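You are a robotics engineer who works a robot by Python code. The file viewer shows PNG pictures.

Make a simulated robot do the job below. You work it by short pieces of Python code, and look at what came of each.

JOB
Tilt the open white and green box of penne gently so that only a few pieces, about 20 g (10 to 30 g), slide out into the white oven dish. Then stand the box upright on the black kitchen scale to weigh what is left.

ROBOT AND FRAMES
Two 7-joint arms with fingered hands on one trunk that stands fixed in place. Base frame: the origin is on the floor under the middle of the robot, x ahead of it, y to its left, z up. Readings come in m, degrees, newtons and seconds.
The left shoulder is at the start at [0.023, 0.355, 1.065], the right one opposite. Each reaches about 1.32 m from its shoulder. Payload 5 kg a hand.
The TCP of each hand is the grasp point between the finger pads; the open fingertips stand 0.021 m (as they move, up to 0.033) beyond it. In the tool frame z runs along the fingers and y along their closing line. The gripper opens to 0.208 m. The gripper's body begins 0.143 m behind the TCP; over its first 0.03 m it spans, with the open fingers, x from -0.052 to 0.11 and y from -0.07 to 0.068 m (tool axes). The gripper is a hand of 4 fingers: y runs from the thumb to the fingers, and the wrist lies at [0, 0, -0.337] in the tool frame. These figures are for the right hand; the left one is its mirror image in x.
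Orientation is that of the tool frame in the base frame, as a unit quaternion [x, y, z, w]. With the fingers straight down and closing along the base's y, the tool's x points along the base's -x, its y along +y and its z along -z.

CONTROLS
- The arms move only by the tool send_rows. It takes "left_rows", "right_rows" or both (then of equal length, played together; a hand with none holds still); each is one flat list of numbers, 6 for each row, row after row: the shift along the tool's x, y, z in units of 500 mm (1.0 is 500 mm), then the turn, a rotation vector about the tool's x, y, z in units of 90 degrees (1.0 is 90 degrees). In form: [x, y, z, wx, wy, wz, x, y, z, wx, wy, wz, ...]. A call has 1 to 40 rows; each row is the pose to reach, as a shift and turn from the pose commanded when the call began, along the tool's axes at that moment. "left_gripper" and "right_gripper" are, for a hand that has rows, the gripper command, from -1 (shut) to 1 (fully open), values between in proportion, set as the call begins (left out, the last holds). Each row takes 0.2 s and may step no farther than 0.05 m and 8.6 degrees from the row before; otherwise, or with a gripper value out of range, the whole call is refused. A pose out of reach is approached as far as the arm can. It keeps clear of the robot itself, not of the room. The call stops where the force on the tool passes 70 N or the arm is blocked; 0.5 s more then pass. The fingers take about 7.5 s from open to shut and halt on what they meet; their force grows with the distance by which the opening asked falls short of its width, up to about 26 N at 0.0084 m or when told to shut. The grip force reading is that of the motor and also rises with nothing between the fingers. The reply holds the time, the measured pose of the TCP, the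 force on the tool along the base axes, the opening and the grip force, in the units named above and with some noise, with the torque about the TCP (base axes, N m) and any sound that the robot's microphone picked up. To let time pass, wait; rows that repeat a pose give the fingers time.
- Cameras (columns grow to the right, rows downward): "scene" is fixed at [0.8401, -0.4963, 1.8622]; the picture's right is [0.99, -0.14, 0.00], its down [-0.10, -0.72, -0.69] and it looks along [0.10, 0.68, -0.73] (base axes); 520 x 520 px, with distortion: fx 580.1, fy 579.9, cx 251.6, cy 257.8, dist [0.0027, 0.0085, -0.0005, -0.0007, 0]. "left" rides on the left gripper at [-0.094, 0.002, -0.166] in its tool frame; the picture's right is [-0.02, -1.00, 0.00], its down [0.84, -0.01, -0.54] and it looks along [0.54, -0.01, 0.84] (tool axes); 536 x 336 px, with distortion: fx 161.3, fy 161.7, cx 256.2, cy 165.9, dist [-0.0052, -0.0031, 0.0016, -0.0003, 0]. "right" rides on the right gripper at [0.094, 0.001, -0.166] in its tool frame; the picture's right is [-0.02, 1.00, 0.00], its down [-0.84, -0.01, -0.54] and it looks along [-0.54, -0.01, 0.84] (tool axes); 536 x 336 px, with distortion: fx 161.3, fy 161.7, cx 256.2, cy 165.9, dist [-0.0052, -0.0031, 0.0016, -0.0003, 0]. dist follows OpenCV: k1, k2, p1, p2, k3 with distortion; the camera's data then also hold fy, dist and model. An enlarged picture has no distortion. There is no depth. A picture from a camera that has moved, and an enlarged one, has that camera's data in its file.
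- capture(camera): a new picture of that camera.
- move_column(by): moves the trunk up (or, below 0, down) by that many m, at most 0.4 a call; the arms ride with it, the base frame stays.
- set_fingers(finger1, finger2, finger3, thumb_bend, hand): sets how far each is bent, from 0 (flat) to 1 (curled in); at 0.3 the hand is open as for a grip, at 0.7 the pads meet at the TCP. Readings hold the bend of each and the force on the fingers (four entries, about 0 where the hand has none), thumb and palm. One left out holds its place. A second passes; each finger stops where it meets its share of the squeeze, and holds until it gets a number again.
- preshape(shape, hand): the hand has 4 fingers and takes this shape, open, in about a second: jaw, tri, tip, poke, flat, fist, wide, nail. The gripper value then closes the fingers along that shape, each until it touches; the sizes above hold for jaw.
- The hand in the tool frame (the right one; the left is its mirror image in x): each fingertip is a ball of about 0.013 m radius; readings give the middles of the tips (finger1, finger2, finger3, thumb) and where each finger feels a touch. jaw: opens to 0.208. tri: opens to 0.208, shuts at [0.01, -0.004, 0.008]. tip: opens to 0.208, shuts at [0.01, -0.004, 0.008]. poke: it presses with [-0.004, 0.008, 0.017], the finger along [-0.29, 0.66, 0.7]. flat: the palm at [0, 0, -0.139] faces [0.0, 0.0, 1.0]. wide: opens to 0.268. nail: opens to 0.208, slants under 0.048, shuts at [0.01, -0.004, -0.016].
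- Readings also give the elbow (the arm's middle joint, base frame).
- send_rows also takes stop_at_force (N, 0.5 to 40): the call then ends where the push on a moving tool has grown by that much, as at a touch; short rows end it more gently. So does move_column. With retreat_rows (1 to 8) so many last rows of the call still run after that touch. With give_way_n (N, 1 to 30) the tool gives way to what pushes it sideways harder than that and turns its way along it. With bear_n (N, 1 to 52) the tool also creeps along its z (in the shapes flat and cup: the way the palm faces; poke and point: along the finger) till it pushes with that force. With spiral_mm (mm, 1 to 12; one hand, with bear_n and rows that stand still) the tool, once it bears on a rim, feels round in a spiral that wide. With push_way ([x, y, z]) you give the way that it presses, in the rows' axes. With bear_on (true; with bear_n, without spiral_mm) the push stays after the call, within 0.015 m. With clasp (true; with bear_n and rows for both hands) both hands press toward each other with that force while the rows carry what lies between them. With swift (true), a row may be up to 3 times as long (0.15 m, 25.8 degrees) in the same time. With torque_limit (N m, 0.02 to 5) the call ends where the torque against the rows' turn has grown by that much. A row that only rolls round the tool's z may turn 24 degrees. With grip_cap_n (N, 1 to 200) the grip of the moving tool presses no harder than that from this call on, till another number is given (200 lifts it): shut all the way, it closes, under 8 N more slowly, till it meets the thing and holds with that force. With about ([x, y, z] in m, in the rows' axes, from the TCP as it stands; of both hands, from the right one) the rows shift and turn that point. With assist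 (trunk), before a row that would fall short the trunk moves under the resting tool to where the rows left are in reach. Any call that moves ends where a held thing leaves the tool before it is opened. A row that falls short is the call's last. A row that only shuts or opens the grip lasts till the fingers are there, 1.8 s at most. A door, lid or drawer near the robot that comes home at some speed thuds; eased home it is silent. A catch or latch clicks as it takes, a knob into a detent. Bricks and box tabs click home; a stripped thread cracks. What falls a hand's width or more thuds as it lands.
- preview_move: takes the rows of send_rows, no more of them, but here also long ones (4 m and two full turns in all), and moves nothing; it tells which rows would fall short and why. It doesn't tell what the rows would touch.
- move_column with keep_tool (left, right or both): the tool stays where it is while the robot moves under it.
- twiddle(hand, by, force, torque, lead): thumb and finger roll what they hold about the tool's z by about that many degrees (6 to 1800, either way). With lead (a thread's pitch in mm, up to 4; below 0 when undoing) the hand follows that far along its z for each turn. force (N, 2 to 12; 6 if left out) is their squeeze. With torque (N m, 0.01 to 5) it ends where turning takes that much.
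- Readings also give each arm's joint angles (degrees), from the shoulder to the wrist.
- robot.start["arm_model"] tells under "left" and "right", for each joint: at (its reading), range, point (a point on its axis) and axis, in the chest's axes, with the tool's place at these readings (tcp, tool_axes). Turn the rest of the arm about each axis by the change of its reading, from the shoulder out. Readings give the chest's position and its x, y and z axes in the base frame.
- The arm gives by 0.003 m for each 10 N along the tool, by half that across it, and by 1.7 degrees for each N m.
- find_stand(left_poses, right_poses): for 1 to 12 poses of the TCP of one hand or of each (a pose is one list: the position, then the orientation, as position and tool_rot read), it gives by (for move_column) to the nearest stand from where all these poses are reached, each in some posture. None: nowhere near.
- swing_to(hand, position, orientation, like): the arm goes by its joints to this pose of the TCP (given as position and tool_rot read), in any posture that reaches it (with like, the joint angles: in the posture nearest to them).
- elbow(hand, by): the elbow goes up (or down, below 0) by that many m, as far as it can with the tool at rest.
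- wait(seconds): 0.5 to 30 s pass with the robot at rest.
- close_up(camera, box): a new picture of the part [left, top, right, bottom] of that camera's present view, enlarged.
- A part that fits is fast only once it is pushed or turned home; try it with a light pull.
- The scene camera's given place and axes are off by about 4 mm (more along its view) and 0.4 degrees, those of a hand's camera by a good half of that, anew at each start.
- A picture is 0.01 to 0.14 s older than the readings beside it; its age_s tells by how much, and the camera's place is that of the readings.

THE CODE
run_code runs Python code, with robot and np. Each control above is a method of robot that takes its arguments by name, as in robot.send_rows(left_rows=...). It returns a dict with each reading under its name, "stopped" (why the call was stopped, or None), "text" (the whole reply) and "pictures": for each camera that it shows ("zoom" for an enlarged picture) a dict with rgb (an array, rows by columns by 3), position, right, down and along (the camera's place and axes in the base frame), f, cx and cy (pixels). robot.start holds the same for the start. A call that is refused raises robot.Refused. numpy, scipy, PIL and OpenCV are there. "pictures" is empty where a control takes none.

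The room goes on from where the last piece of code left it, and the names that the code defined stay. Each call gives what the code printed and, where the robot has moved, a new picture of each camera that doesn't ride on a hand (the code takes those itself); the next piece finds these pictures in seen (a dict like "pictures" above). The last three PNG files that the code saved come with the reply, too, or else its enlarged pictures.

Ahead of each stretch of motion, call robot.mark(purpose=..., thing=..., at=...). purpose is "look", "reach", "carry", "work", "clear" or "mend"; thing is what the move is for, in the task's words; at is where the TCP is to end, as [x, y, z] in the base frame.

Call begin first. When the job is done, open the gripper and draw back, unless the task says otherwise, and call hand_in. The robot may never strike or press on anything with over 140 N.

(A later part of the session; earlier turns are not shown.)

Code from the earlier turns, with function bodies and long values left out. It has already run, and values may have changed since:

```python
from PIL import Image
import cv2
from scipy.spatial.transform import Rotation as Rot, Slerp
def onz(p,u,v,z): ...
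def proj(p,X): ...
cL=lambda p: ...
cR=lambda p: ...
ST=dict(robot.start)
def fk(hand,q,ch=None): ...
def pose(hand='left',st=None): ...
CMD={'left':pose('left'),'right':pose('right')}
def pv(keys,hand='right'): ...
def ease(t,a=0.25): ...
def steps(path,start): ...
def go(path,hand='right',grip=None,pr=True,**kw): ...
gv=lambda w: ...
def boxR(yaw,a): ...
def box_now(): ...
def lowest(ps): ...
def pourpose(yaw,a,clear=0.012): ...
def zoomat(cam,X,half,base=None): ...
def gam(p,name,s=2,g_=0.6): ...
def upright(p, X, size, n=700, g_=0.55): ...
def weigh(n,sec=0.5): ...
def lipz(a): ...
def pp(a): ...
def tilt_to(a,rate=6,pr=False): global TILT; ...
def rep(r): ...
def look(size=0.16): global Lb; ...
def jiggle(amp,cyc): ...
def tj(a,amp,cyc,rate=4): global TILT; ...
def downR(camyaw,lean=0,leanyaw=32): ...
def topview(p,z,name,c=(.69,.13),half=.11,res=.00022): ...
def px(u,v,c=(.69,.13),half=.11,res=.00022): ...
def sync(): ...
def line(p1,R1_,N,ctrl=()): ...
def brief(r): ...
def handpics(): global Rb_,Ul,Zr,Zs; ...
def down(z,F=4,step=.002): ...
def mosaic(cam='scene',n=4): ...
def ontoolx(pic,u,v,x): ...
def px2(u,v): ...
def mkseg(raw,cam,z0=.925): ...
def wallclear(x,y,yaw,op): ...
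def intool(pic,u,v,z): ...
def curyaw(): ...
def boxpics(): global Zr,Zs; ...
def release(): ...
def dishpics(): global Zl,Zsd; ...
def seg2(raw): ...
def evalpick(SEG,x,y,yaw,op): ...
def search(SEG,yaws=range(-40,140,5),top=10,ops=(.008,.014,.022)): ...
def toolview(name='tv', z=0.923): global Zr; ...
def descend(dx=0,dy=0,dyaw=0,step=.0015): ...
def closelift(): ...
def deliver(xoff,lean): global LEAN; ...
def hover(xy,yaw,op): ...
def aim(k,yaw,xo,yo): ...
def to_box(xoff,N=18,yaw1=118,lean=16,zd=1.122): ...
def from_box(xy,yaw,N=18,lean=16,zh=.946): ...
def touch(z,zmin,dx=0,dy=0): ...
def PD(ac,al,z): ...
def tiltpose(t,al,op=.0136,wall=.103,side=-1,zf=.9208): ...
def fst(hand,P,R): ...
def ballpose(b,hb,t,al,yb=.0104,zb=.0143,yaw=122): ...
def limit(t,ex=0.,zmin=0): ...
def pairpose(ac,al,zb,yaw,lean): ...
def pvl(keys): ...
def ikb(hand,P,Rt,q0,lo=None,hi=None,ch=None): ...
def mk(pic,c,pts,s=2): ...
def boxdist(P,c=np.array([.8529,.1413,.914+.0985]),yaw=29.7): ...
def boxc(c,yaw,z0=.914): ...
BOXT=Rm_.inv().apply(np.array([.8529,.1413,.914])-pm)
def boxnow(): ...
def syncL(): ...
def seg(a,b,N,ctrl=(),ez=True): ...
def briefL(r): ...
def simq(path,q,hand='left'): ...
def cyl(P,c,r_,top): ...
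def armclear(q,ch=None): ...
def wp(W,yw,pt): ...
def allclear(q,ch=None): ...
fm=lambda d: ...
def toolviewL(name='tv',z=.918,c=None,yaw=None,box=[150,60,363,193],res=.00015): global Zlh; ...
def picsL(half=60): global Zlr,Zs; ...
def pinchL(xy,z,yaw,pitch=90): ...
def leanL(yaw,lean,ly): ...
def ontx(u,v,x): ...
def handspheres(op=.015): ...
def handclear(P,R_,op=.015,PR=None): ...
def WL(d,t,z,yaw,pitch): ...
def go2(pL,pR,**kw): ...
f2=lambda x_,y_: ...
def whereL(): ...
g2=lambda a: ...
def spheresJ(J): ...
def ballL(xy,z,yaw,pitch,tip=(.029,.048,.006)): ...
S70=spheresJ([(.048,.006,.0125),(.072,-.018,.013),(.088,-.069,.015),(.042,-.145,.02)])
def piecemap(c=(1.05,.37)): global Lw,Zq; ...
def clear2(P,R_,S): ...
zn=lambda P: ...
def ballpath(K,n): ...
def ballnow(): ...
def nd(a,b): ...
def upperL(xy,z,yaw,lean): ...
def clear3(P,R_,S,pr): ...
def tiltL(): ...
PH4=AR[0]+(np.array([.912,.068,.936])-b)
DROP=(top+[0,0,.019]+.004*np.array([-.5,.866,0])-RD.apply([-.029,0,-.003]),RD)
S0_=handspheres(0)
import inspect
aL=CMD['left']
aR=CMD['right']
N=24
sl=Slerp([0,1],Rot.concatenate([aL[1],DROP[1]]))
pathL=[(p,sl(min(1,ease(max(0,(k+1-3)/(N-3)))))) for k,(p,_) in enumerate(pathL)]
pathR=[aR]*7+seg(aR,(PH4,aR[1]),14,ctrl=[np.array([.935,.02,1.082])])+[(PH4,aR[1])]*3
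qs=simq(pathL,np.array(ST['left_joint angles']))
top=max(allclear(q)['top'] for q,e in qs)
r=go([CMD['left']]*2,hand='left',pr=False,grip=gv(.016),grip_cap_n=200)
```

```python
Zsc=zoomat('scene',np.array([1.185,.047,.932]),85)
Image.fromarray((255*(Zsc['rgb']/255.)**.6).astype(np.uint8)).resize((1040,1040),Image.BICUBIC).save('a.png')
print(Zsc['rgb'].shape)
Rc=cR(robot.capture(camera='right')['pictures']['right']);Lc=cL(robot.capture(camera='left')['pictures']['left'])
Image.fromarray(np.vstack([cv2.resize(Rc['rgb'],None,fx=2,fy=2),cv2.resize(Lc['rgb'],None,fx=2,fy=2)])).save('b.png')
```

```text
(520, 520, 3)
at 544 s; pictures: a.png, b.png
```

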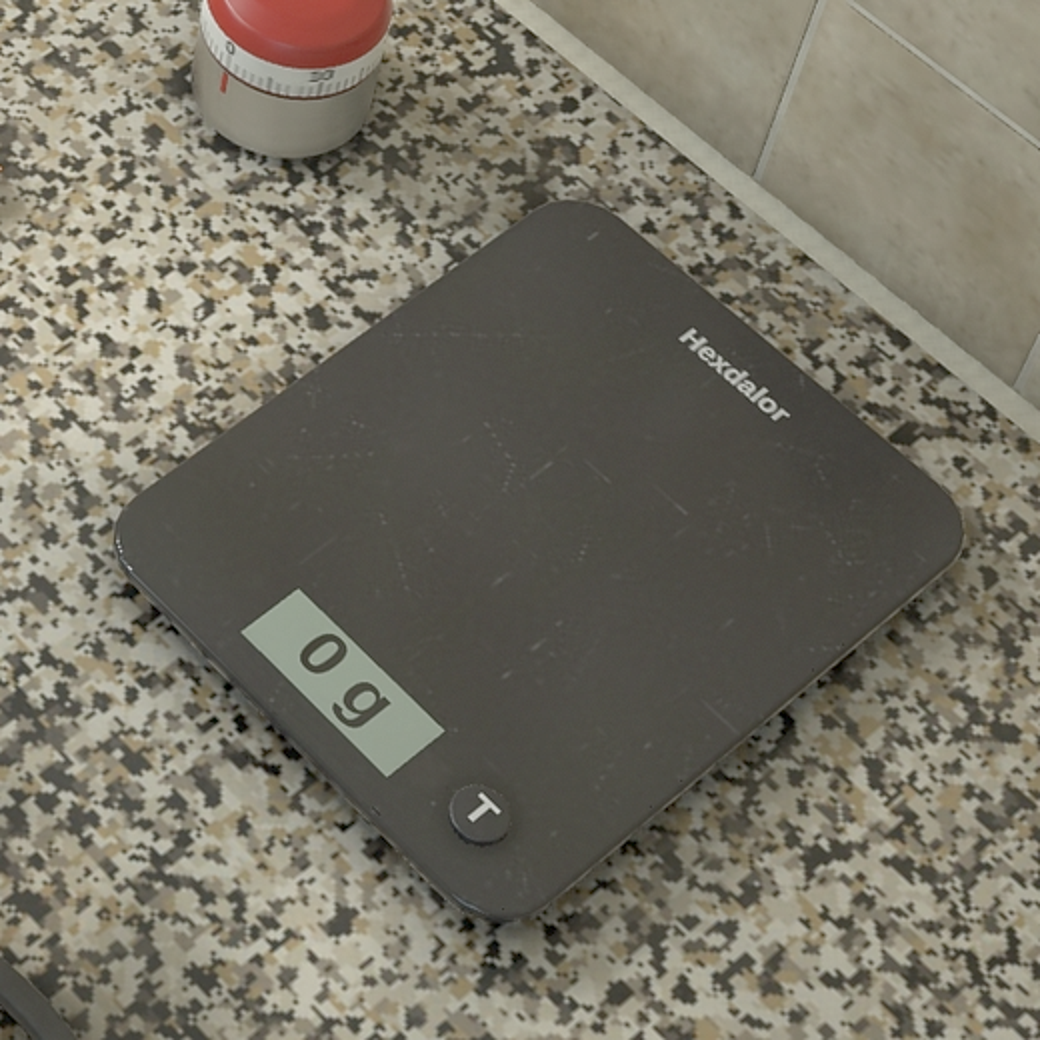

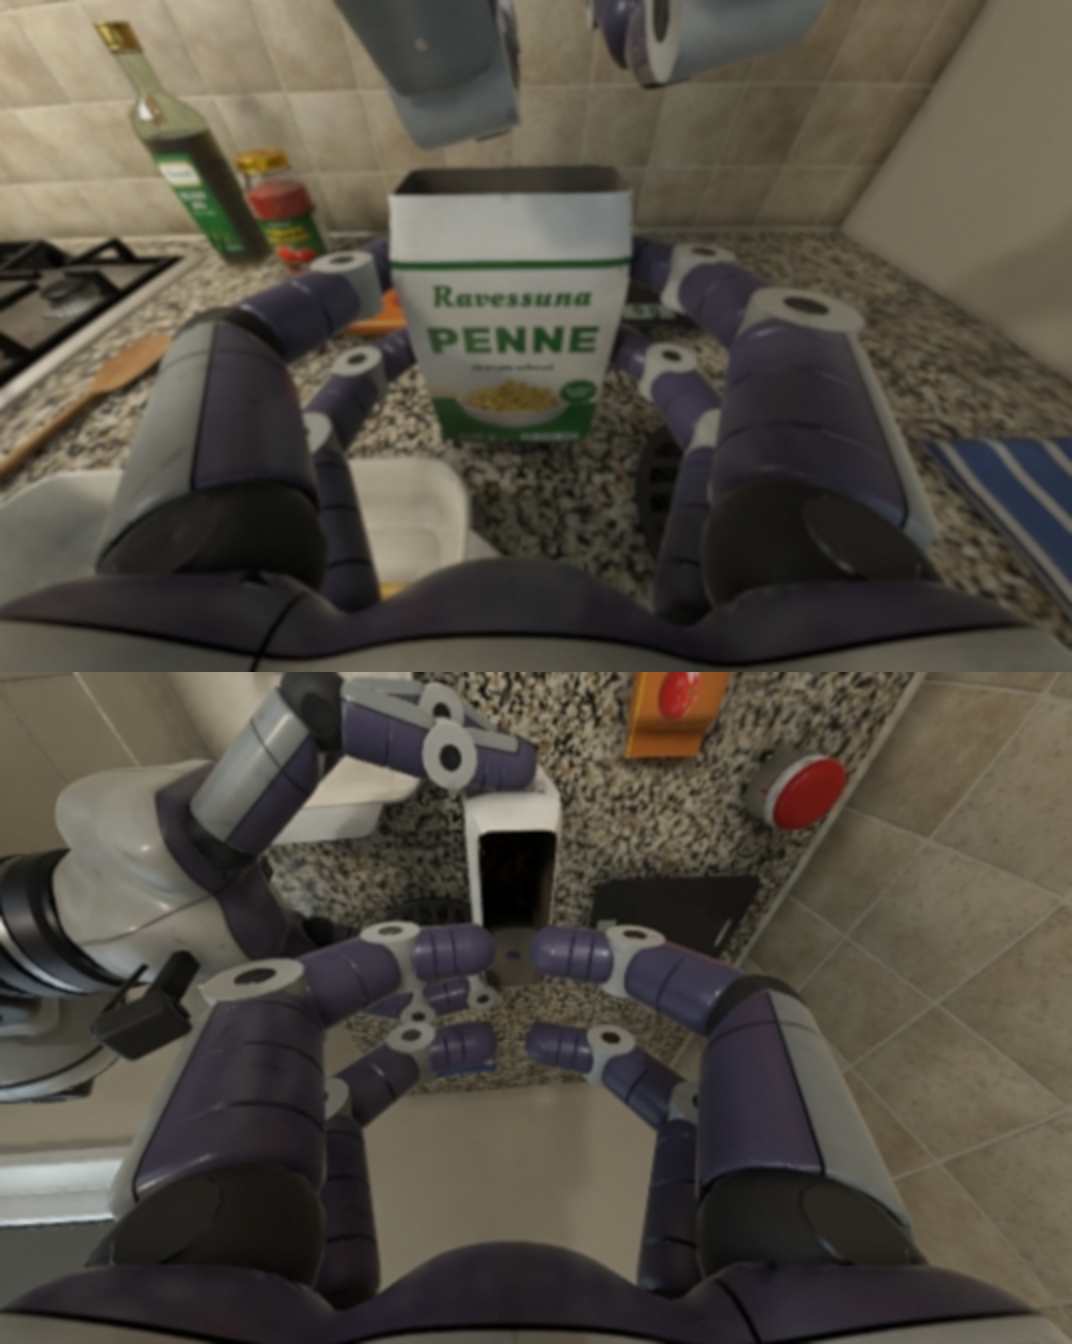

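```python
for zt_ in (.928,.932,.936):
    cs=np.array([onz(Zsc,u/2,v/2,zt_) for u,v in [(578,180),(985,522),(502,942),(95,540)]]);print(zt_,np.round(cs,3).tolist(),cs.mean(0))
print('disp',[np.round(onz(Zsc,u/2,v/2,.932),3) for u,v in[(298,590),(444,731)]],'T',onz(Zsc,240,407,.935))
syncL();sync();aL=CMD['left'];aR=CMD['right']
LEND=(np.array([.77,.33,1.18]),aL[1])
pathL=seg(aL,LEND,14,ctrl=[aL[0]+[-.005,.015,.05],np.array([.86,.18,1.20])])
qs=simq(pathL,np.array(ST['left_joint angles']))
for (p,R_),(q,e) in zip(pathL,qs): print(np.round(p,3),np.round(q),fm(allclear(q)),fm({k:v for k,v in clear3(p,R_,S70,aR[0]).items() if v<.06}))
print(pvl(pathL)['text'][:200])
```

```text
0.928 [[1.247, 0.175, 0.928], [1.328, 0.03, 0.928], [1.14, -0.08, 0.928], [1.056, 0.063, 0.928]] [1.1926 0.0472 0.928 ]
0.932 [[1.245, 0.173, 0.932], [1.326, 0.028, 0.932], [1.138, -0.082, 0.932], [1.055, 0.061, 0.932]] [1.1911 0.0449 0.932 ]
0.936 [[1.243, 0.17, 0.936], [1.324, 0.026, 0.936], [1.137, -0.084, 0.936], [1.054, 0.059, 0.936]] [1.1896 0.0426 0.936 ]
disp [array([1.112, 0.035, 0.932]), array([ 1.141, -0.017,  0.932])] T [ 1.1429 -0.045   0.935 ]
[0.922 0.046 1.158] [112.   6. -92.  47. -75.  90.  71.] {'pot': 0.212, 'poth': 0.21, 'pan': 0.441, 'top': 1.563, 'hpot': 0.468, 'hz': 1.116} {'box': 0.012, 'rh': 0.037}
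[0.921 0.049 1.163] [112.   7. -92.  47. -75.  91.  71.] {'pot': 0.214, 'poth': 0.212, 'pan': 0.441, 'top': 1.569, 'hpot': 0.467, 'hz': 1.121} {'box': 0.014, 'rh': 0.04}
[0.918 0.056 1.172] [113.   7. -92.  47. -75.  91.  71.] {'pot': 0.213, 'poth': 0.214, 'pan': 0.439, 'top': 1.577, 'hpot': 0.464, 'hz': 1.129} {'box': 0.018, 'rh': 0.046}
[0.912 0.069 1.181] [114.   9. -92.  49. -75.  92.  71.] {'pot': 0.209, 'poth': 0.212, 'pan': 0.433, 'top': 1.586, 'hpot': 0.454, 'hz': 1.138} {'box': 0.025, 'rh': 0.052}
[0.903 0.088 1.187] [114.  11. -91.  52. -74.  92.  72.] {'pot': 0.201, 'poth': 0.208, 'pan': 0.423, 'top': 1.593, 'hpot': 0.438, 'hz': 1.145} {'box': 0.03, 'rh': 0.055}
[0.892 0.11  1.192] [115.  15. -91.  56. -74.  92.  73.] {'pot': 0.19, 'poth': 0.204, 'pan': 0.41, 'top': 1.598, 'hpot': 0.418, 'hz': 1.15} {'box': 0.035, 'rh': 0.052}
[0.878 0.137 1.194] [115.  18. -91.  61. -74.  92.  74.] {'pot': 0.179, 'poth': 0.2, 'pan': 0.392, 'top': 1.6, 'hpot': 0.392, 'hz': 1.152} {'box': 0.048, 'rh': 0.053}
[0.862 0.168 1.195] [116.  23. -91.  66. -74.  93.  75.] {'pot': 0.168, 'poth': 0.197, 'pan': 0.371, 'top': 1.6, 'hpot': 0.363, 'hz': 1.152} {'box': 0.053}
[0.844 0.202 1.193] [116.  27. -91.  71. -74.  93.  75.] {'pot': 0.159, 'poth': 0.197, 'pan': 0.347, 'top': 1.599, 'hpot': 0.331, 'hz': 1.151} {}
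[0.823 0.239 1.19 ] [116.  32. -91.  76. -73.  93.  76.] {'pot': 0.151, 'poth': 0.201, 'pan': 0.321, 'top': 1.596, 'hpot': 0.296, 'hz': 1.148} {}
[0.802 0.276 1.187] [117.  37. -91.  81. -73.  93.  76.] {'pot': 0.145, 'poth': 0.206, 'pan': 0.294, 'top': 1.592, 'hpot': 0.262, 'hz': 1.144} {}
[0.784 0.306 1.183] [117.  40. -90.  84. -73.  94.  75.] {'pot': 0.142, 'poth': 0.209, 'pan': 0.275, 'top': 1.589, 'hpot': 0.237, 'hz': 1.141} {}
[0.774 0.324 1.181] [117.  43. -90.  86. -73.  94.  75.] {'pot': 0.14, 'poth': 0.212, 'pan': 0.263, 'top': 1.586, 'hpot': 0.223, 'hz': 1.139} {}
[0.77 0.33 1.18] [117.  43. -90.  87. -73.  94.  75.] {'pot': 0.14, 'poth': 0.213, 'pan': 0.259, 'top': 1.586, 'hpot': 0.219, 'hz': 1.138} {}
every row is in reach
left fingertips at the last pose, as now bent (base frame): [[0.738, 0.347, 1.188], [0.764, 0.297, 1.202], [0.8, 0.318, 1.207], [0.774, 0.368, 1.193]]
at 544 s; pictures: scene
```

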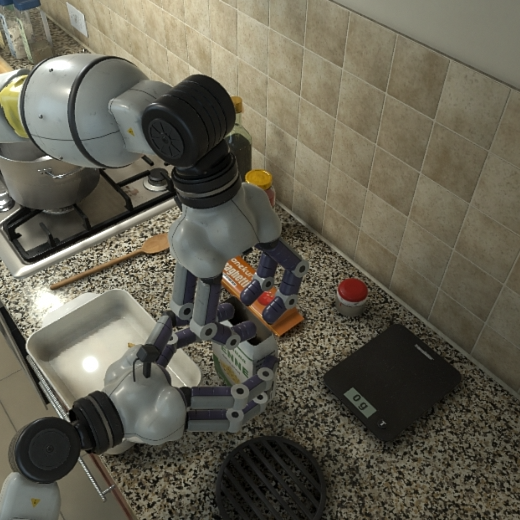

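```python
LEND=(np.array([.79,.31,1.135]),aL[1])
pathL=seg(aL,LEND,14,ctrl=[aL[0]+[-.002,.015,.055],np.array([.875,.19,1.205])])
qs=simq(pathL,np.array(ST['left_joint angles']))
print([ (round(p[1],2),round(allclear(q)['top'],3),round(min(clear3(p,R_,S70,aR[0]).values()),3)) for (p,R_),(q,e) in zip(pathL,qs)],steps(pathL,aL))
robot.mark(purpose='clear',thing='box of penne',at=[float(v) for v in LEND[0]])
r=go(pathL,hand='left',pr=False,grip=gv(.09));briefL(r)
Lc=cL(robot.capture(camera='left')['pictures']['left']);Image.fromarray(cv2.resize(Lc['rgb'],None,fx=2,fy=2)).save('b.png')
```

```text
[(np.float64(0.05), np.float64(1.564), np.float64(0.012)), (np.float64(0.05), np.float64(1.57), np.float64(0.014)), (np.float64(0.06), np.float64(1.579), np.float64(0.019)), (np.float64(0.07), np.float64(1.588), np.float64(0.025)), (np.float64(0.09), np.float64(1.595), np.float64(0.029)), (np.float64(0.11), np.float64(1.598), np.float64(0.033)), (np.float64(0.14), np.float64(1.598), np.float64(0.045)), (np.float64(0.17), np.float64(1.594), np.float64(0.043)), (np.float64(0.2), np.float64(1.587), np.float64(0.057)), (np.float64(0.23), np.float64(1.577), np.float64(0.068)), (np.float64(0.27), np.float64(1.563), np.float64(0.086)), (np.float64(0.29), np.float64(1.552), np.float64(0.106)), (np.float64(0.31), np.float64(1.543), np.float64(0.119)), (np.float64(0.31), np.float64(1.541), np.float64(0.124))] (np.float64(0.040631786223172275), np.float64(0.0))
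t 547.5 stop None p [0.7928, 0.3104, 1.1362] F [0.8, 0.5, 0.6] gap 0.0896 ff [0.0, 0.1, 0.0, 0.0, 0.0, 0.0] tips [[-0.029, 0.0565, 0.0096], [0.0284, 0.0572, 0.0077], [0.0302, -0.0562, 0.0083], [-0.0288, -0.0582, 0.0079]] touch None q [114.4, 42.0, -91.7, 86.5, -74.5, 90.6, 75.1] elbow [0.3891, 0.6688, 1.3252] | R [0.9069, 0.0639, 1.0571] 0.1132 chest [-0.0003, -0.0, 1.1603] ['stops so far: 1']
at 548 s; pictures: scene, b.png
```

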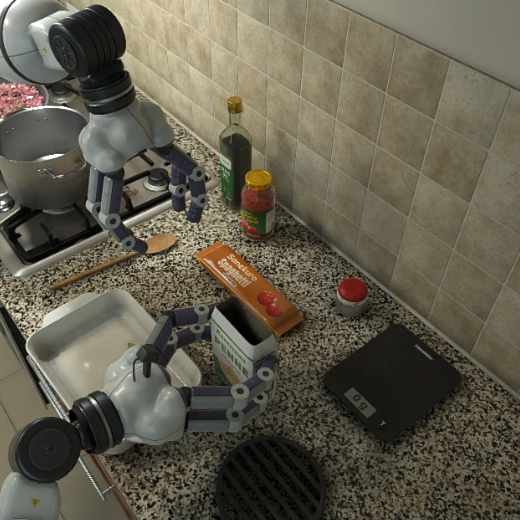

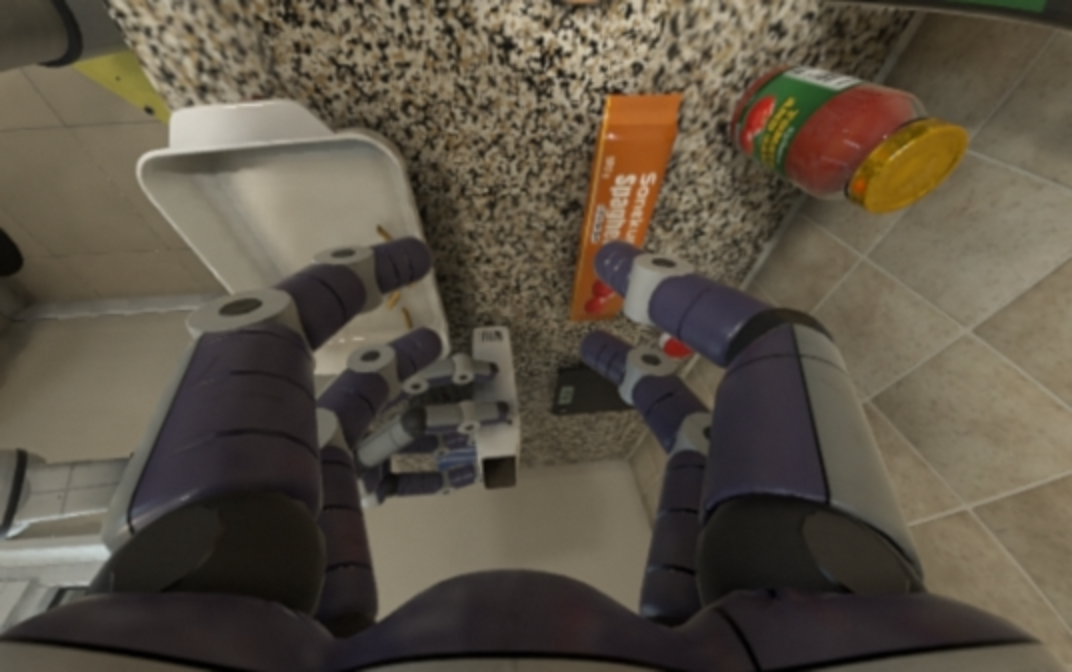

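```python
sync();aR=CMD['right'];b,Rb_=boxnow()
def overlay(Z,b,Rb_,sc=2,hw=(.0225,.055,.197)):
    im=cv2.resize(Z['rgb'],None,fx=sc,fy=sc,interpolation=cv2.INTER_CUBIC).copy()
    C_=np.array([[sx*hw[0],sy*hw[1],z] for z in(0,hw[2]) for sx,sy in((-1,-1),(1,-1),(1,1),(-1,1))]);uv=(proj(Z,b+Rb_.apply(C_))*sc).astype(int)
    for i,j in[(0,1),(1,2),(2,3),(3,0),(4,5),(5,6),(6,7),(7,4),(0,4),(1,5),(2,6),(3,7)]: cv2.line(im,tuple(map(int,uv[i])),tuple(map(int,uv[j])),(255,0,0),1)
    return im
Za=zoomat('left',b+[0,0,.1],55);Zb=zoomat('scene',b+[0,0,.1],70)
Image.fromarray(overlay(Za,b,Rb_)).save('a.png');Image.fromarray(overlay(Zb,b,Rb_)).save('b.png')
PSC=np.array([1.194,.047,.932])-aR[1].apply(BOXT);print(PSC)
HOVS=PSC+[0,0,.012]
pathR=seg(aR,(HOVS,aR[1]),18,ctrl=[aR[0]+[.02,-.005,.05],HOVS+[-.02,0,.05]])
print(steps(pathR,aR));print(pv(pathR))
qs=simq(pathR,np.array(ST['right_joint angles']),'right')
for (p,R_),(q,e) in zip(pathR,qs):
    _,_,pts,_=fk('right',q);print(np.round(p+R_.apply(BOXT),3),np.round(q),'elbow',np.round(pts[3],3),'wrist',np.round(pts[5],3))
print(ST['right_mean force'] if 'right_mean force' in ST else '',ST['right_ft_force'],ST['right_finger forces'])
```

```text
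[1.1894 0.0426 1.0538]
(np.float64(0.02911407113135015), np.float64(0.0))
every row is in reach
[0.912 0.068 0.937] [ 65.  23. -65. 106.  11. -53. 146.] elbow [ 0.464 -0.523  0.97 ] wrist [ 0.62  -0.102  1.117]
[0.914 0.068 0.94 ] [ 65.  23. -65. 105.  11. -53. 145.] elbow [ 0.465 -0.522  0.973] wrist [ 0.622 -0.103  1.12 ]
[0.919 0.067 0.946] [ 66.  23. -64. 105.  12. -52. 145.] elbow [ 0.467 -0.522  0.978] wrist [ 0.627 -0.103  1.126]
[0.93  0.066 0.953] [ 67.  23. -64. 103.  13. -51. 145.] elbow [ 0.47  -0.52   0.985] wrist [ 0.638 -0.105  1.133]
[0.948 0.064 0.961] [ 68.  22. -64. 101.  15. -50. 144.] elbow [ 0.475 -0.517  0.994] wrist [ 0.655 -0.106  1.141]
[0.97  0.062 0.967] [ 69.  22. -64.  97.  17. -48. 142.] elbow [ 0.48  -0.512  1.004] wrist [ 0.678 -0.108  1.147]
[0.996 0.06  0.972] [ 71.  21. -65.  93.  18. -45. 141.] elbow [ 0.486 -0.505  1.014] wrist [ 0.704 -0.11   1.152]
[1.024 0.058 0.975] [ 72.  20. -65.  89.  20. -42. 139.] elbow [ 0.491 -0.497  1.024] wrist [ 0.732 -0.112  1.156]
[1.053 0.056 0.977] [ 74.  19. -66.  84.  22. -39. 138.] elbow [ 0.497 -0.486  1.035] wrist [ 0.761 -0.115  1.157]
[1.082 0.054 0.977] [ 75.  17. -66.  79.  25. -36. 136.] elbow [ 0.503 -0.475  1.046] wrist [ 0.79  -0.117  1.158]
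[1.11  0.052 0.976] [ 77.  16. -67.  73.  27. -32. 134.] elbow [ 0.509 -0.461  1.056] wrist [ 0.817 -0.118  1.156]
[1.135 0.05  0.972] [ 78.  14. -69.  67.  30. -29. 131.] elbow [ 0.514 -0.447  1.067] wrist [ 0.843 -0.12   1.153]
[1.158 0.049 0.967] [ 79.  13. -70.  62.  33. -26. 129.] elbow [ 0.518 -0.432  1.076] wrist [ 0.866 -0.122  1.148]
[1.176 0.048 0.961] [ 80.  11. -71.  58.  36. -23. 127.] elbow [ 0.521 -0.419  1.083] wrist [ 0.883 -0.123  1.141]
[1.186 0.047 0.954] [ 81.  10. -73.  55.  38. -21. 125.] elbow [ 0.522 -0.41   1.087] wrist [ 0.894 -0.123  1.134]
[1.191 0.047 0.949] [ 81.  10. -73.  53.  39. -20. 125.] elbow [ 0.523 -0.405  1.087] wrist [ 0.899 -0.123  1.129]
[1.193 0.047 0.945] [ 81.   9. -73.  52.  39. -19. 124.] elbow [ 0.523 -0.403  1.087] wrist [ 0.901 -0.123  1.125]
[1.194 0.047 0.944] [ 81.   9. -73.  52.  39. -19. 124.] elbow [ 0.523 -0.402  1.087] wrist [ 0.902 -0.123  1.124]
[0.26, -0.08, -1.95] [-0.2, 0.2, -2.5] [14.2, 14.2, 13.9, 0.0, 14.4, 0.0]
at 548 s; pictures: scene, a.png, b.png
```

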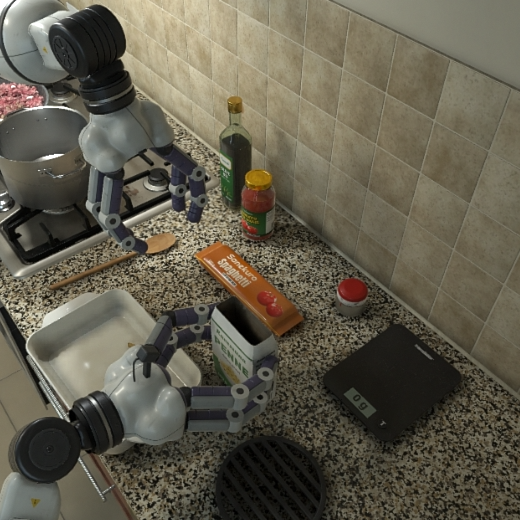

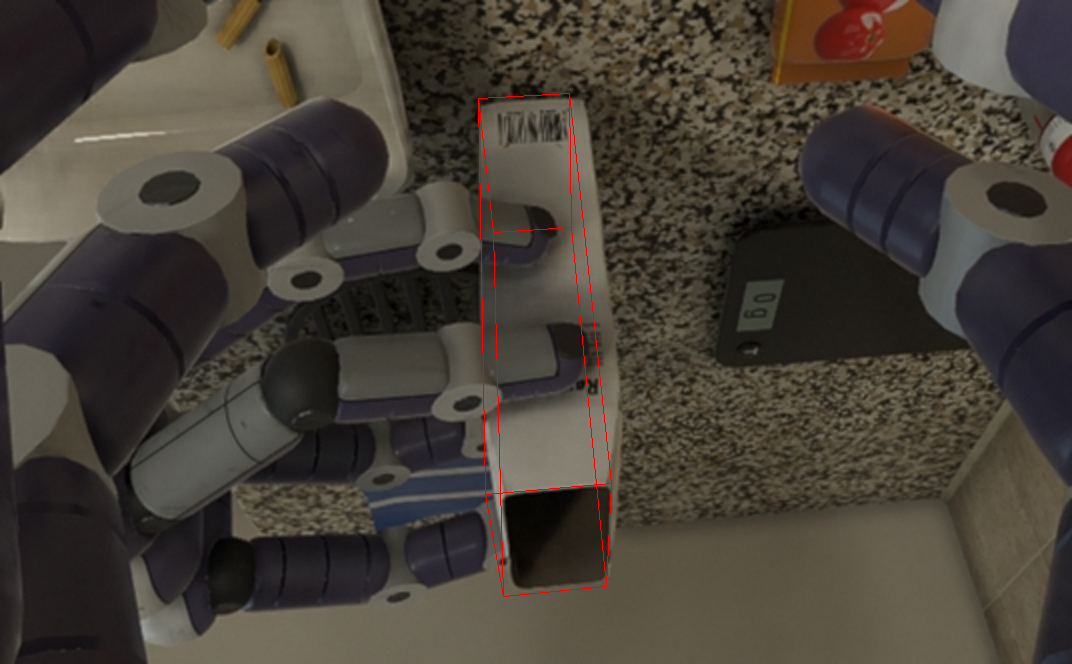

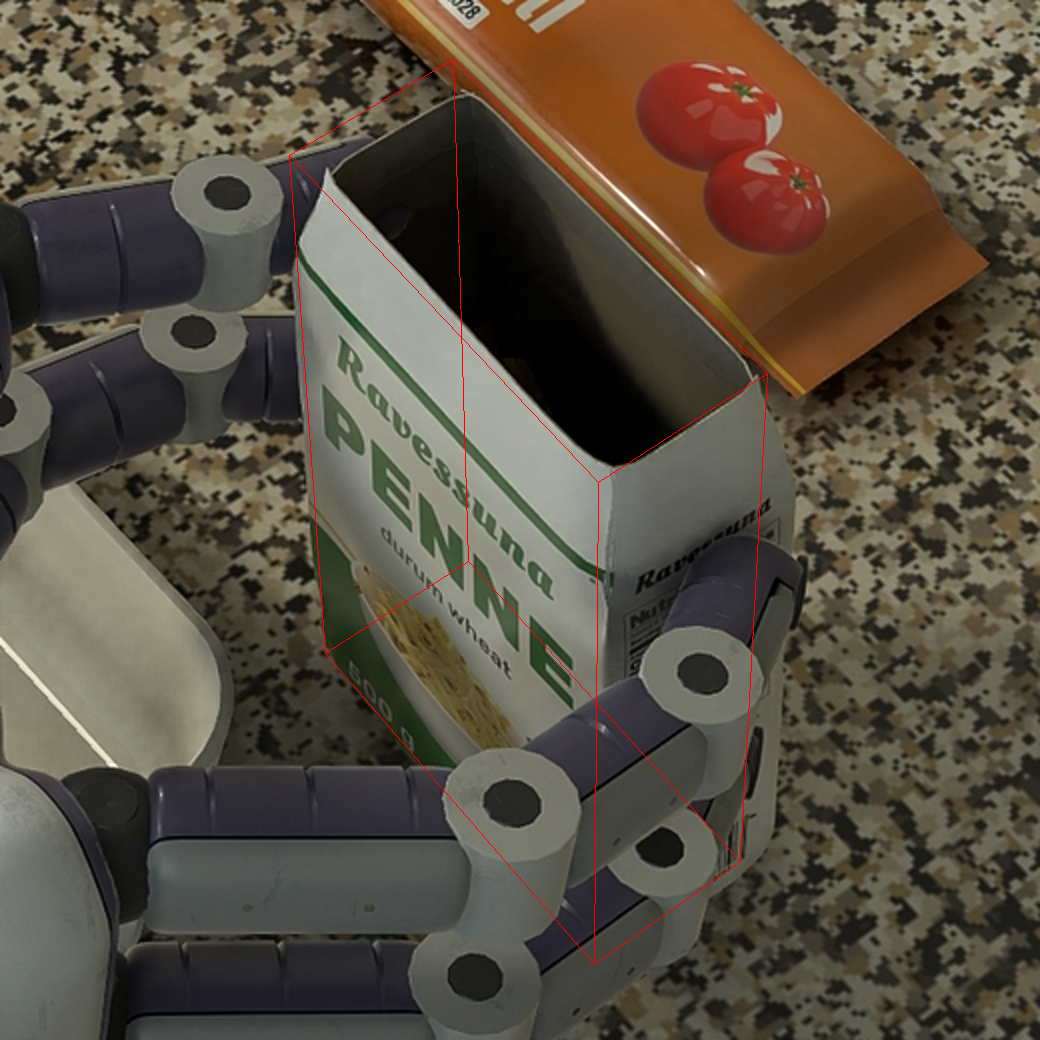

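```python
PSC=np.array([1.191,.0455,.932])-aR[1].apply(BOXT);HOVS=PSC+[0,0,.013]
pathR=seg(aR,(HOVS,aR[1]),18,ctrl=[aR[0]+[.02,-.005,.05],HOVS+[-.02,0,.05]])
robot.mark(purpose='carry',thing='box of penne onto the black kitchen scale',at=[float(v) for v in PSC])
r=go(pathR,pr=False);brief(r);print(boxnow()[0])
F=np.array(r['right_ft_force'])
if r['stopped'] is None and F[2]<-.5 and np.linalg.norm(pose('right')[0]-HOVS)<.006:
    r=down(PSC[2]-.006,F=2.5,step=.0015);print(boxnow()[0],r['right_ft_force'],r['right_moment'])
b,Rb_=boxnow()
Za=zoomat('left',b+[0,0,.06],40);Zb=zoomat('scene',b+[0,0,.07],90)
Image.fromarray(overlay(Za,b,Rb_)).save('a.png');Image.fromarray(overlay(Zb,b,Rb_)).save('b.png')
Zc=cR(robot.close_up(camera='right',box=[110,80,402,300])['pictures']['zoom']);Image.fromarray(cv2.resize(Zc['rgb'],None,fx=2,fy=2)).save('c.png')
```

```text
t 551.6 stop None p [1.1856, 0.0382, 1.0668] F [0.4, 0.3, -1.2] gap 0.1132 ff [14.2, 14.1, 14.0, 0.0, 14.4, 0.0] tips [[0.0284, 0.0679, 0.0084], [-0.0289, 0.068, 0.0076], [-0.0287, -0.07, 0.008], [0.0286, -0.0713, 0.0078]] touch [[0.0289, 0.0577, 0.0074], [-0.03, 0.0577, 0.0082], [-0.0282, -0.0608, 0.0079], [0.0291, -0.061, 0.0079]] q [80.1, 10.0, -72.7, 53.7, 38.6, -19.9, 124.7] ['stops so far: 1']
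[1.1901 0.0425 0.945 ]
t 554.4 stop stopped in row 12 (right hand): the force on the tool changed by as much as was asked; the commanded pose now lies on the row's line, as far along as the tool got p [1.1881, 0.0405, 1.0533] F [0.4, -0.1, -1.2] gap 0.1132 ff [14.4, 14.3, 13.8, 0.0, 14.1, 0.0] tips [[0.0284, 0.0679, 0.0084], [-0.0289, 0.068, 0.0076], [-0.0287, -0.07, 0.008], [0.0286, -0.0713, 0.0078]] touch [[0.0292, 0.0574, 0.0076], [-0.0292, 0.0576, 0.0087], [-0.0291, -0.0606, 0.0081], [0.0295, -0.0616, 0.0074]] q [79.0, 9.7, -71.9, 53.4, 37.3, -19.5, 124.6] ['stops so far: 1', "stopped in row 12 (right hand): the force on the tool changed by as much as was asked; the commanded pose now lies on the row's line, as far along as the tool got"]
[1.1927 0.0452 0.9315] [0.4, -0.1, -1.2] [0.01, 0.06, 0.02]
at 554 s; pictures: scene, a.png, b.png, c.png
```

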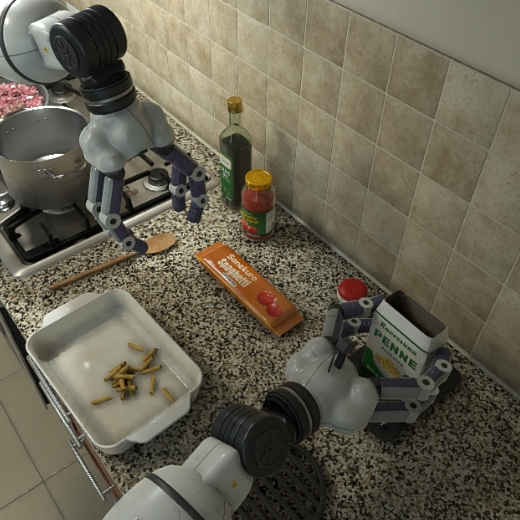

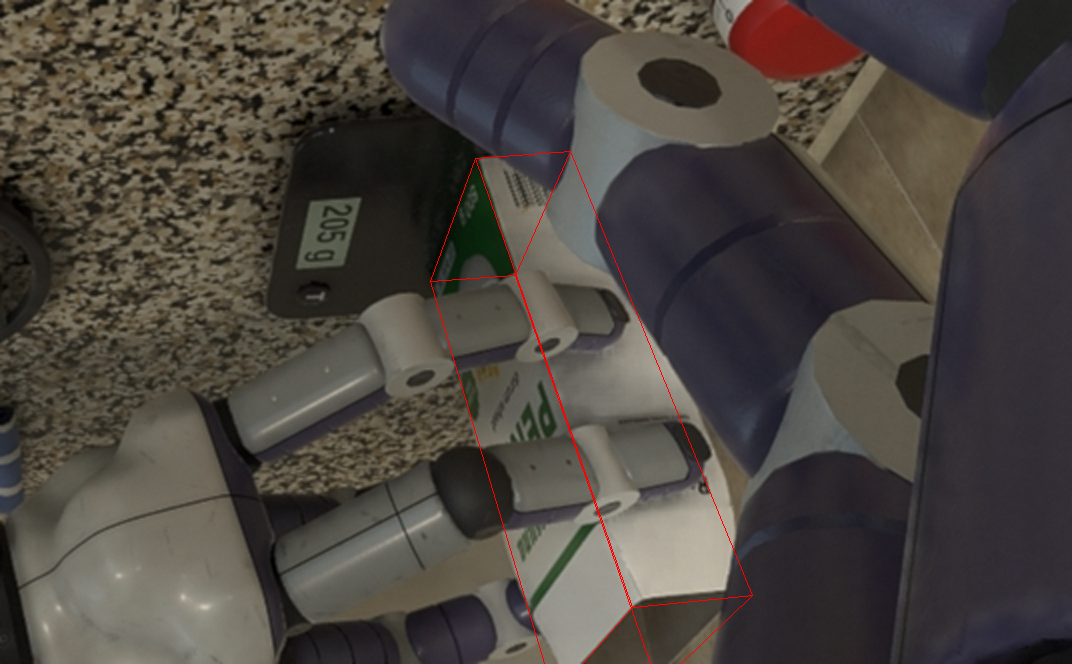

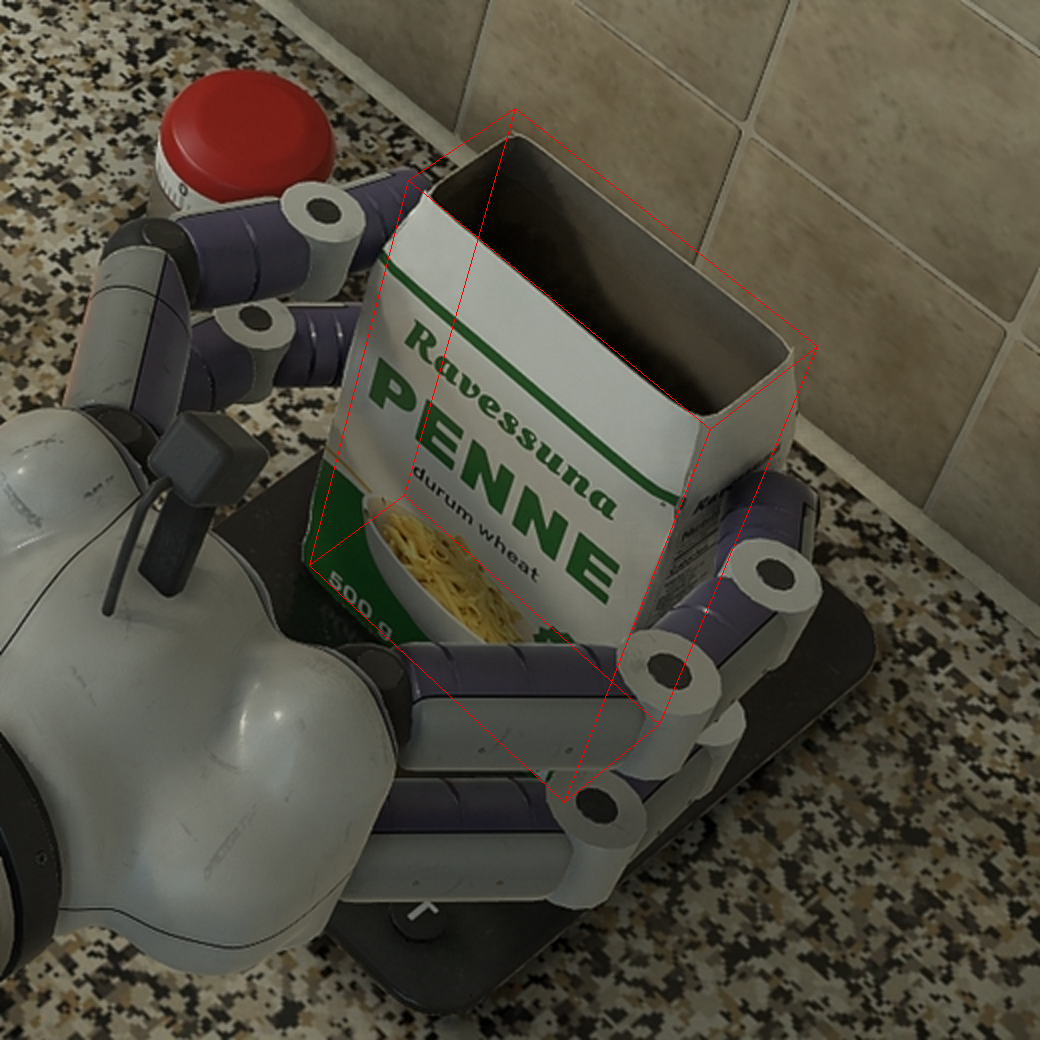

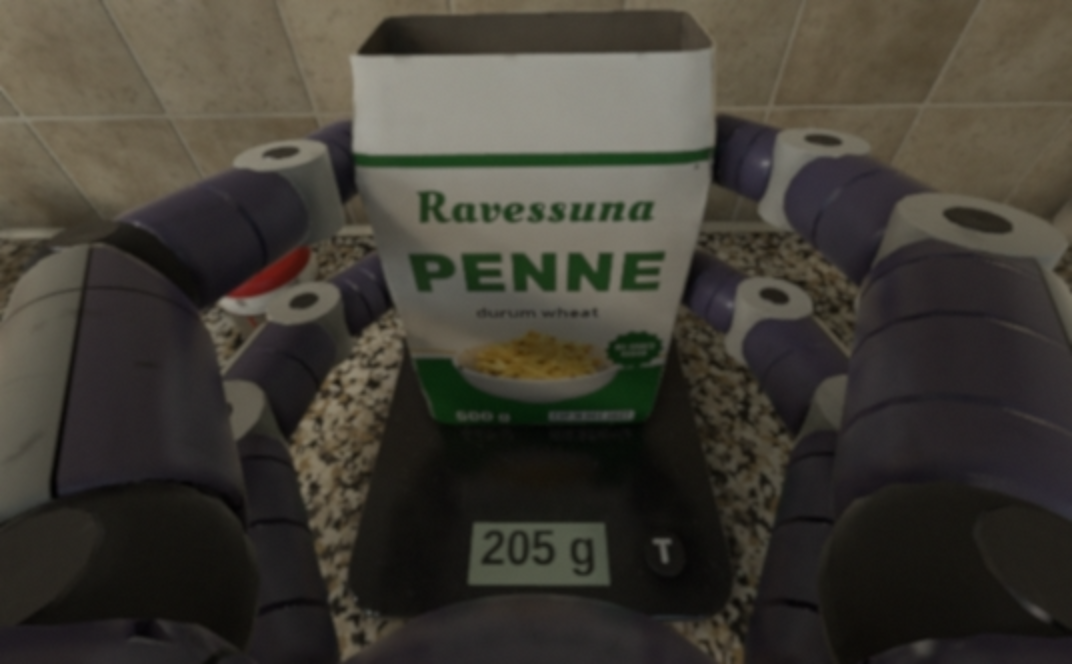

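```python
sync();aR=CMD['right']
PEND=aR[0]+aR[1].apply([0,0,-.19])+[0,0,.015];print(PEND)
pathB=seg(aR,(PEND,aR[1]),12,ctrl=[aR[0]+aR[1].apply([0,0,-.09])]);print(pv(pathB))
robot.mark(purpose='clear',thing='box of penne',at=[float(v) for v in PEND])
r=go([aR],pr=False,grip=gv(.155));brief(r)
if r['right_finger_gap']>.135 and max(r['right_finger forces'])<.6:
    r=go(pathB,pr=False,grip=gv(.19));brief(r)
Zc=cR(robot.close_up(camera='right',box=[150,20,362,180])['pictures']['zoom']);Image.fromarray(cv2.resize(Zc['rgb'],None,fx=2,fy=2)).save('c.png')
Zb=zoomat('scene',np.array([1.19,.045,1.0]),95);Image.fromarray(cv2.resize(Zb['rgb'],None,fx=2,fy=2)).save('b.png')
Zd=zoomat('scene',np.array([.71,.13,.92]),55);Image.fromarray(cv2.resize(Zd['rgb'],None,fx=2,fy=2,interpolation=cv2.INTER_CUBIC)).save('a.png')
```

```text
[ 1.0261 -0.0531  1.1013]
every row is in reach
t 555.7 stop None p [1.1871, 0.0392, 1.0536] F [-0.2, -0.04, 0.11] gap 0.1573 ff [0.0, 0.1, 0.1, 0.0, 0.1, 0.1] tips [[0.0288, 0.0913, 0.0095], [-0.0291, 0.0904, 0.0096], [-0.0293, -0.0916, 0.0093], [0.029, -0.0898, 0.0087]] touch None q [79.0, 9.7, -72.0, 53.3, 37.5, -19.3, 124.5] ['stops so far: 1']
t 558.6 stop None p [1.0246, -0.0538, 1.1028] F [0.6, -1.3, -0.5] gap 0.1894 ff [0.1, 0.0, 0.1, 0.1, 0.1, 0.0] tips [[0.0287, 0.1065, 0.0093], [-0.0294, 0.1079, 0.009], [-0.029, -0.1082, 0.0083], [0.0289, -0.107, 0.0092]] touch None q [71.7, 29.8, -63.7, 93.0, 27.6, -38.1, 135.0] ['stops so far: 1']
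at 559 s; pictures: scene, c.png, b.png, a.png
```

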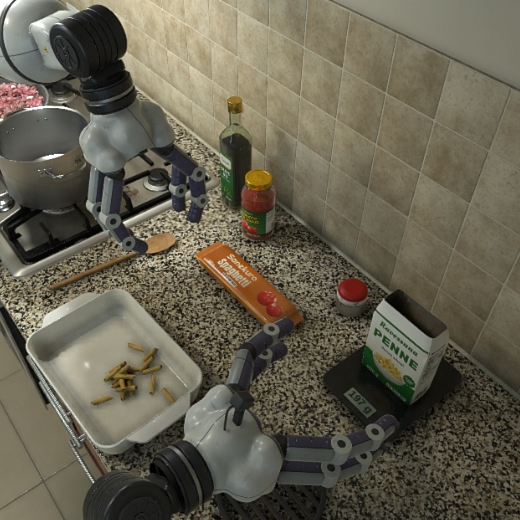

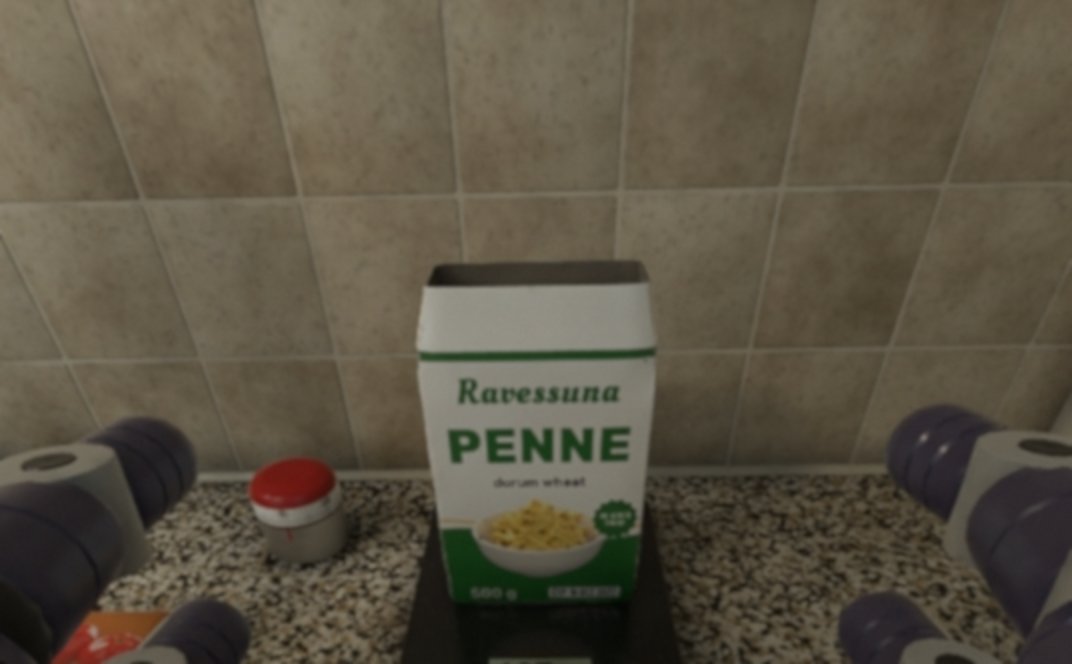

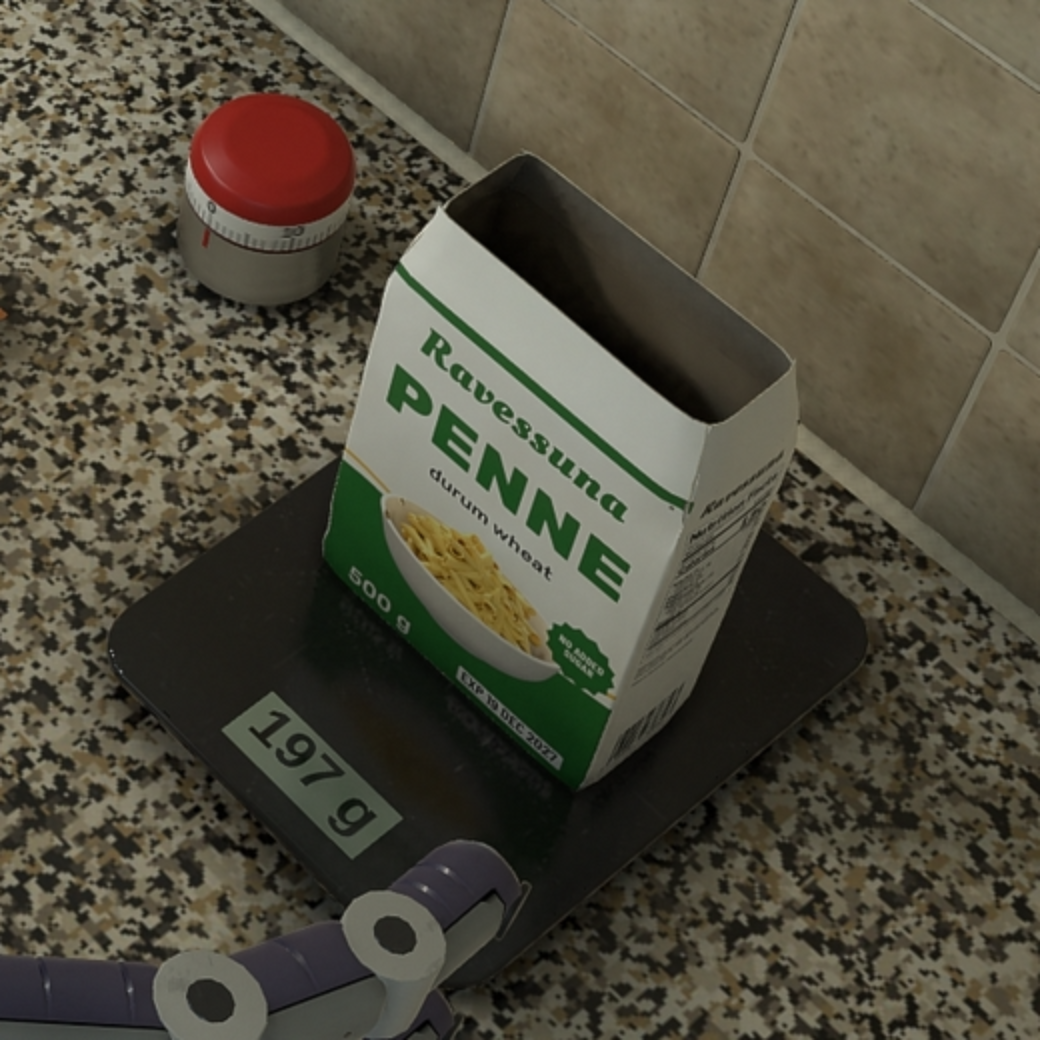

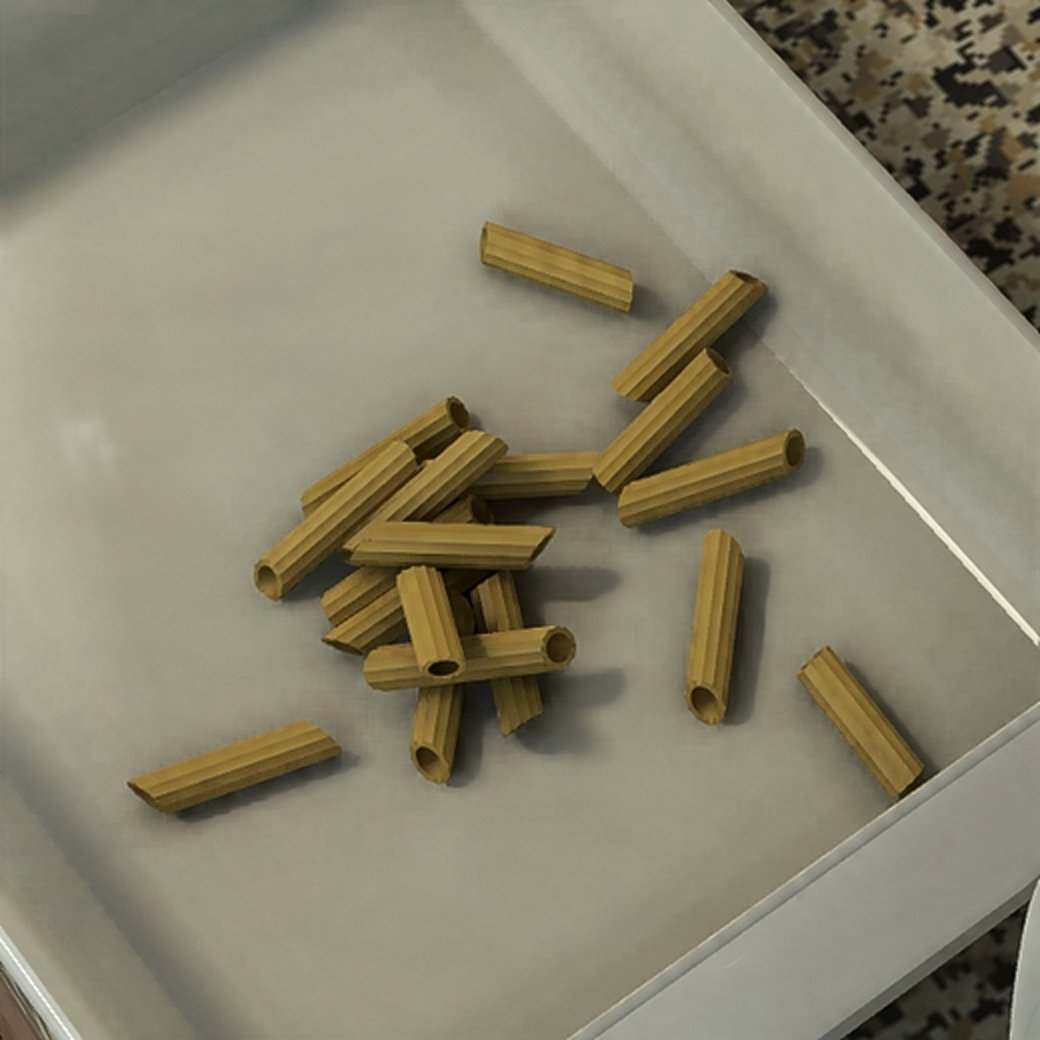

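```python
for nm,bx in zip('abc',[[0,200,200,400],[150,190,370,410],[60,330,250,520]]):
    Z=robot.close_up(camera='scene',box=bx)['pictures']['zoom']
    Image.fromarray((255*(cv2.resize(Z['rgb'],None,fx=2,fy=2,interpolation=cv2.INTER_CUBIC)/255.)**.85).astype(np.uint8)).save(nm+'.png')
```

```text
at 559 s; pictures: a.png, b.png, c.png
```

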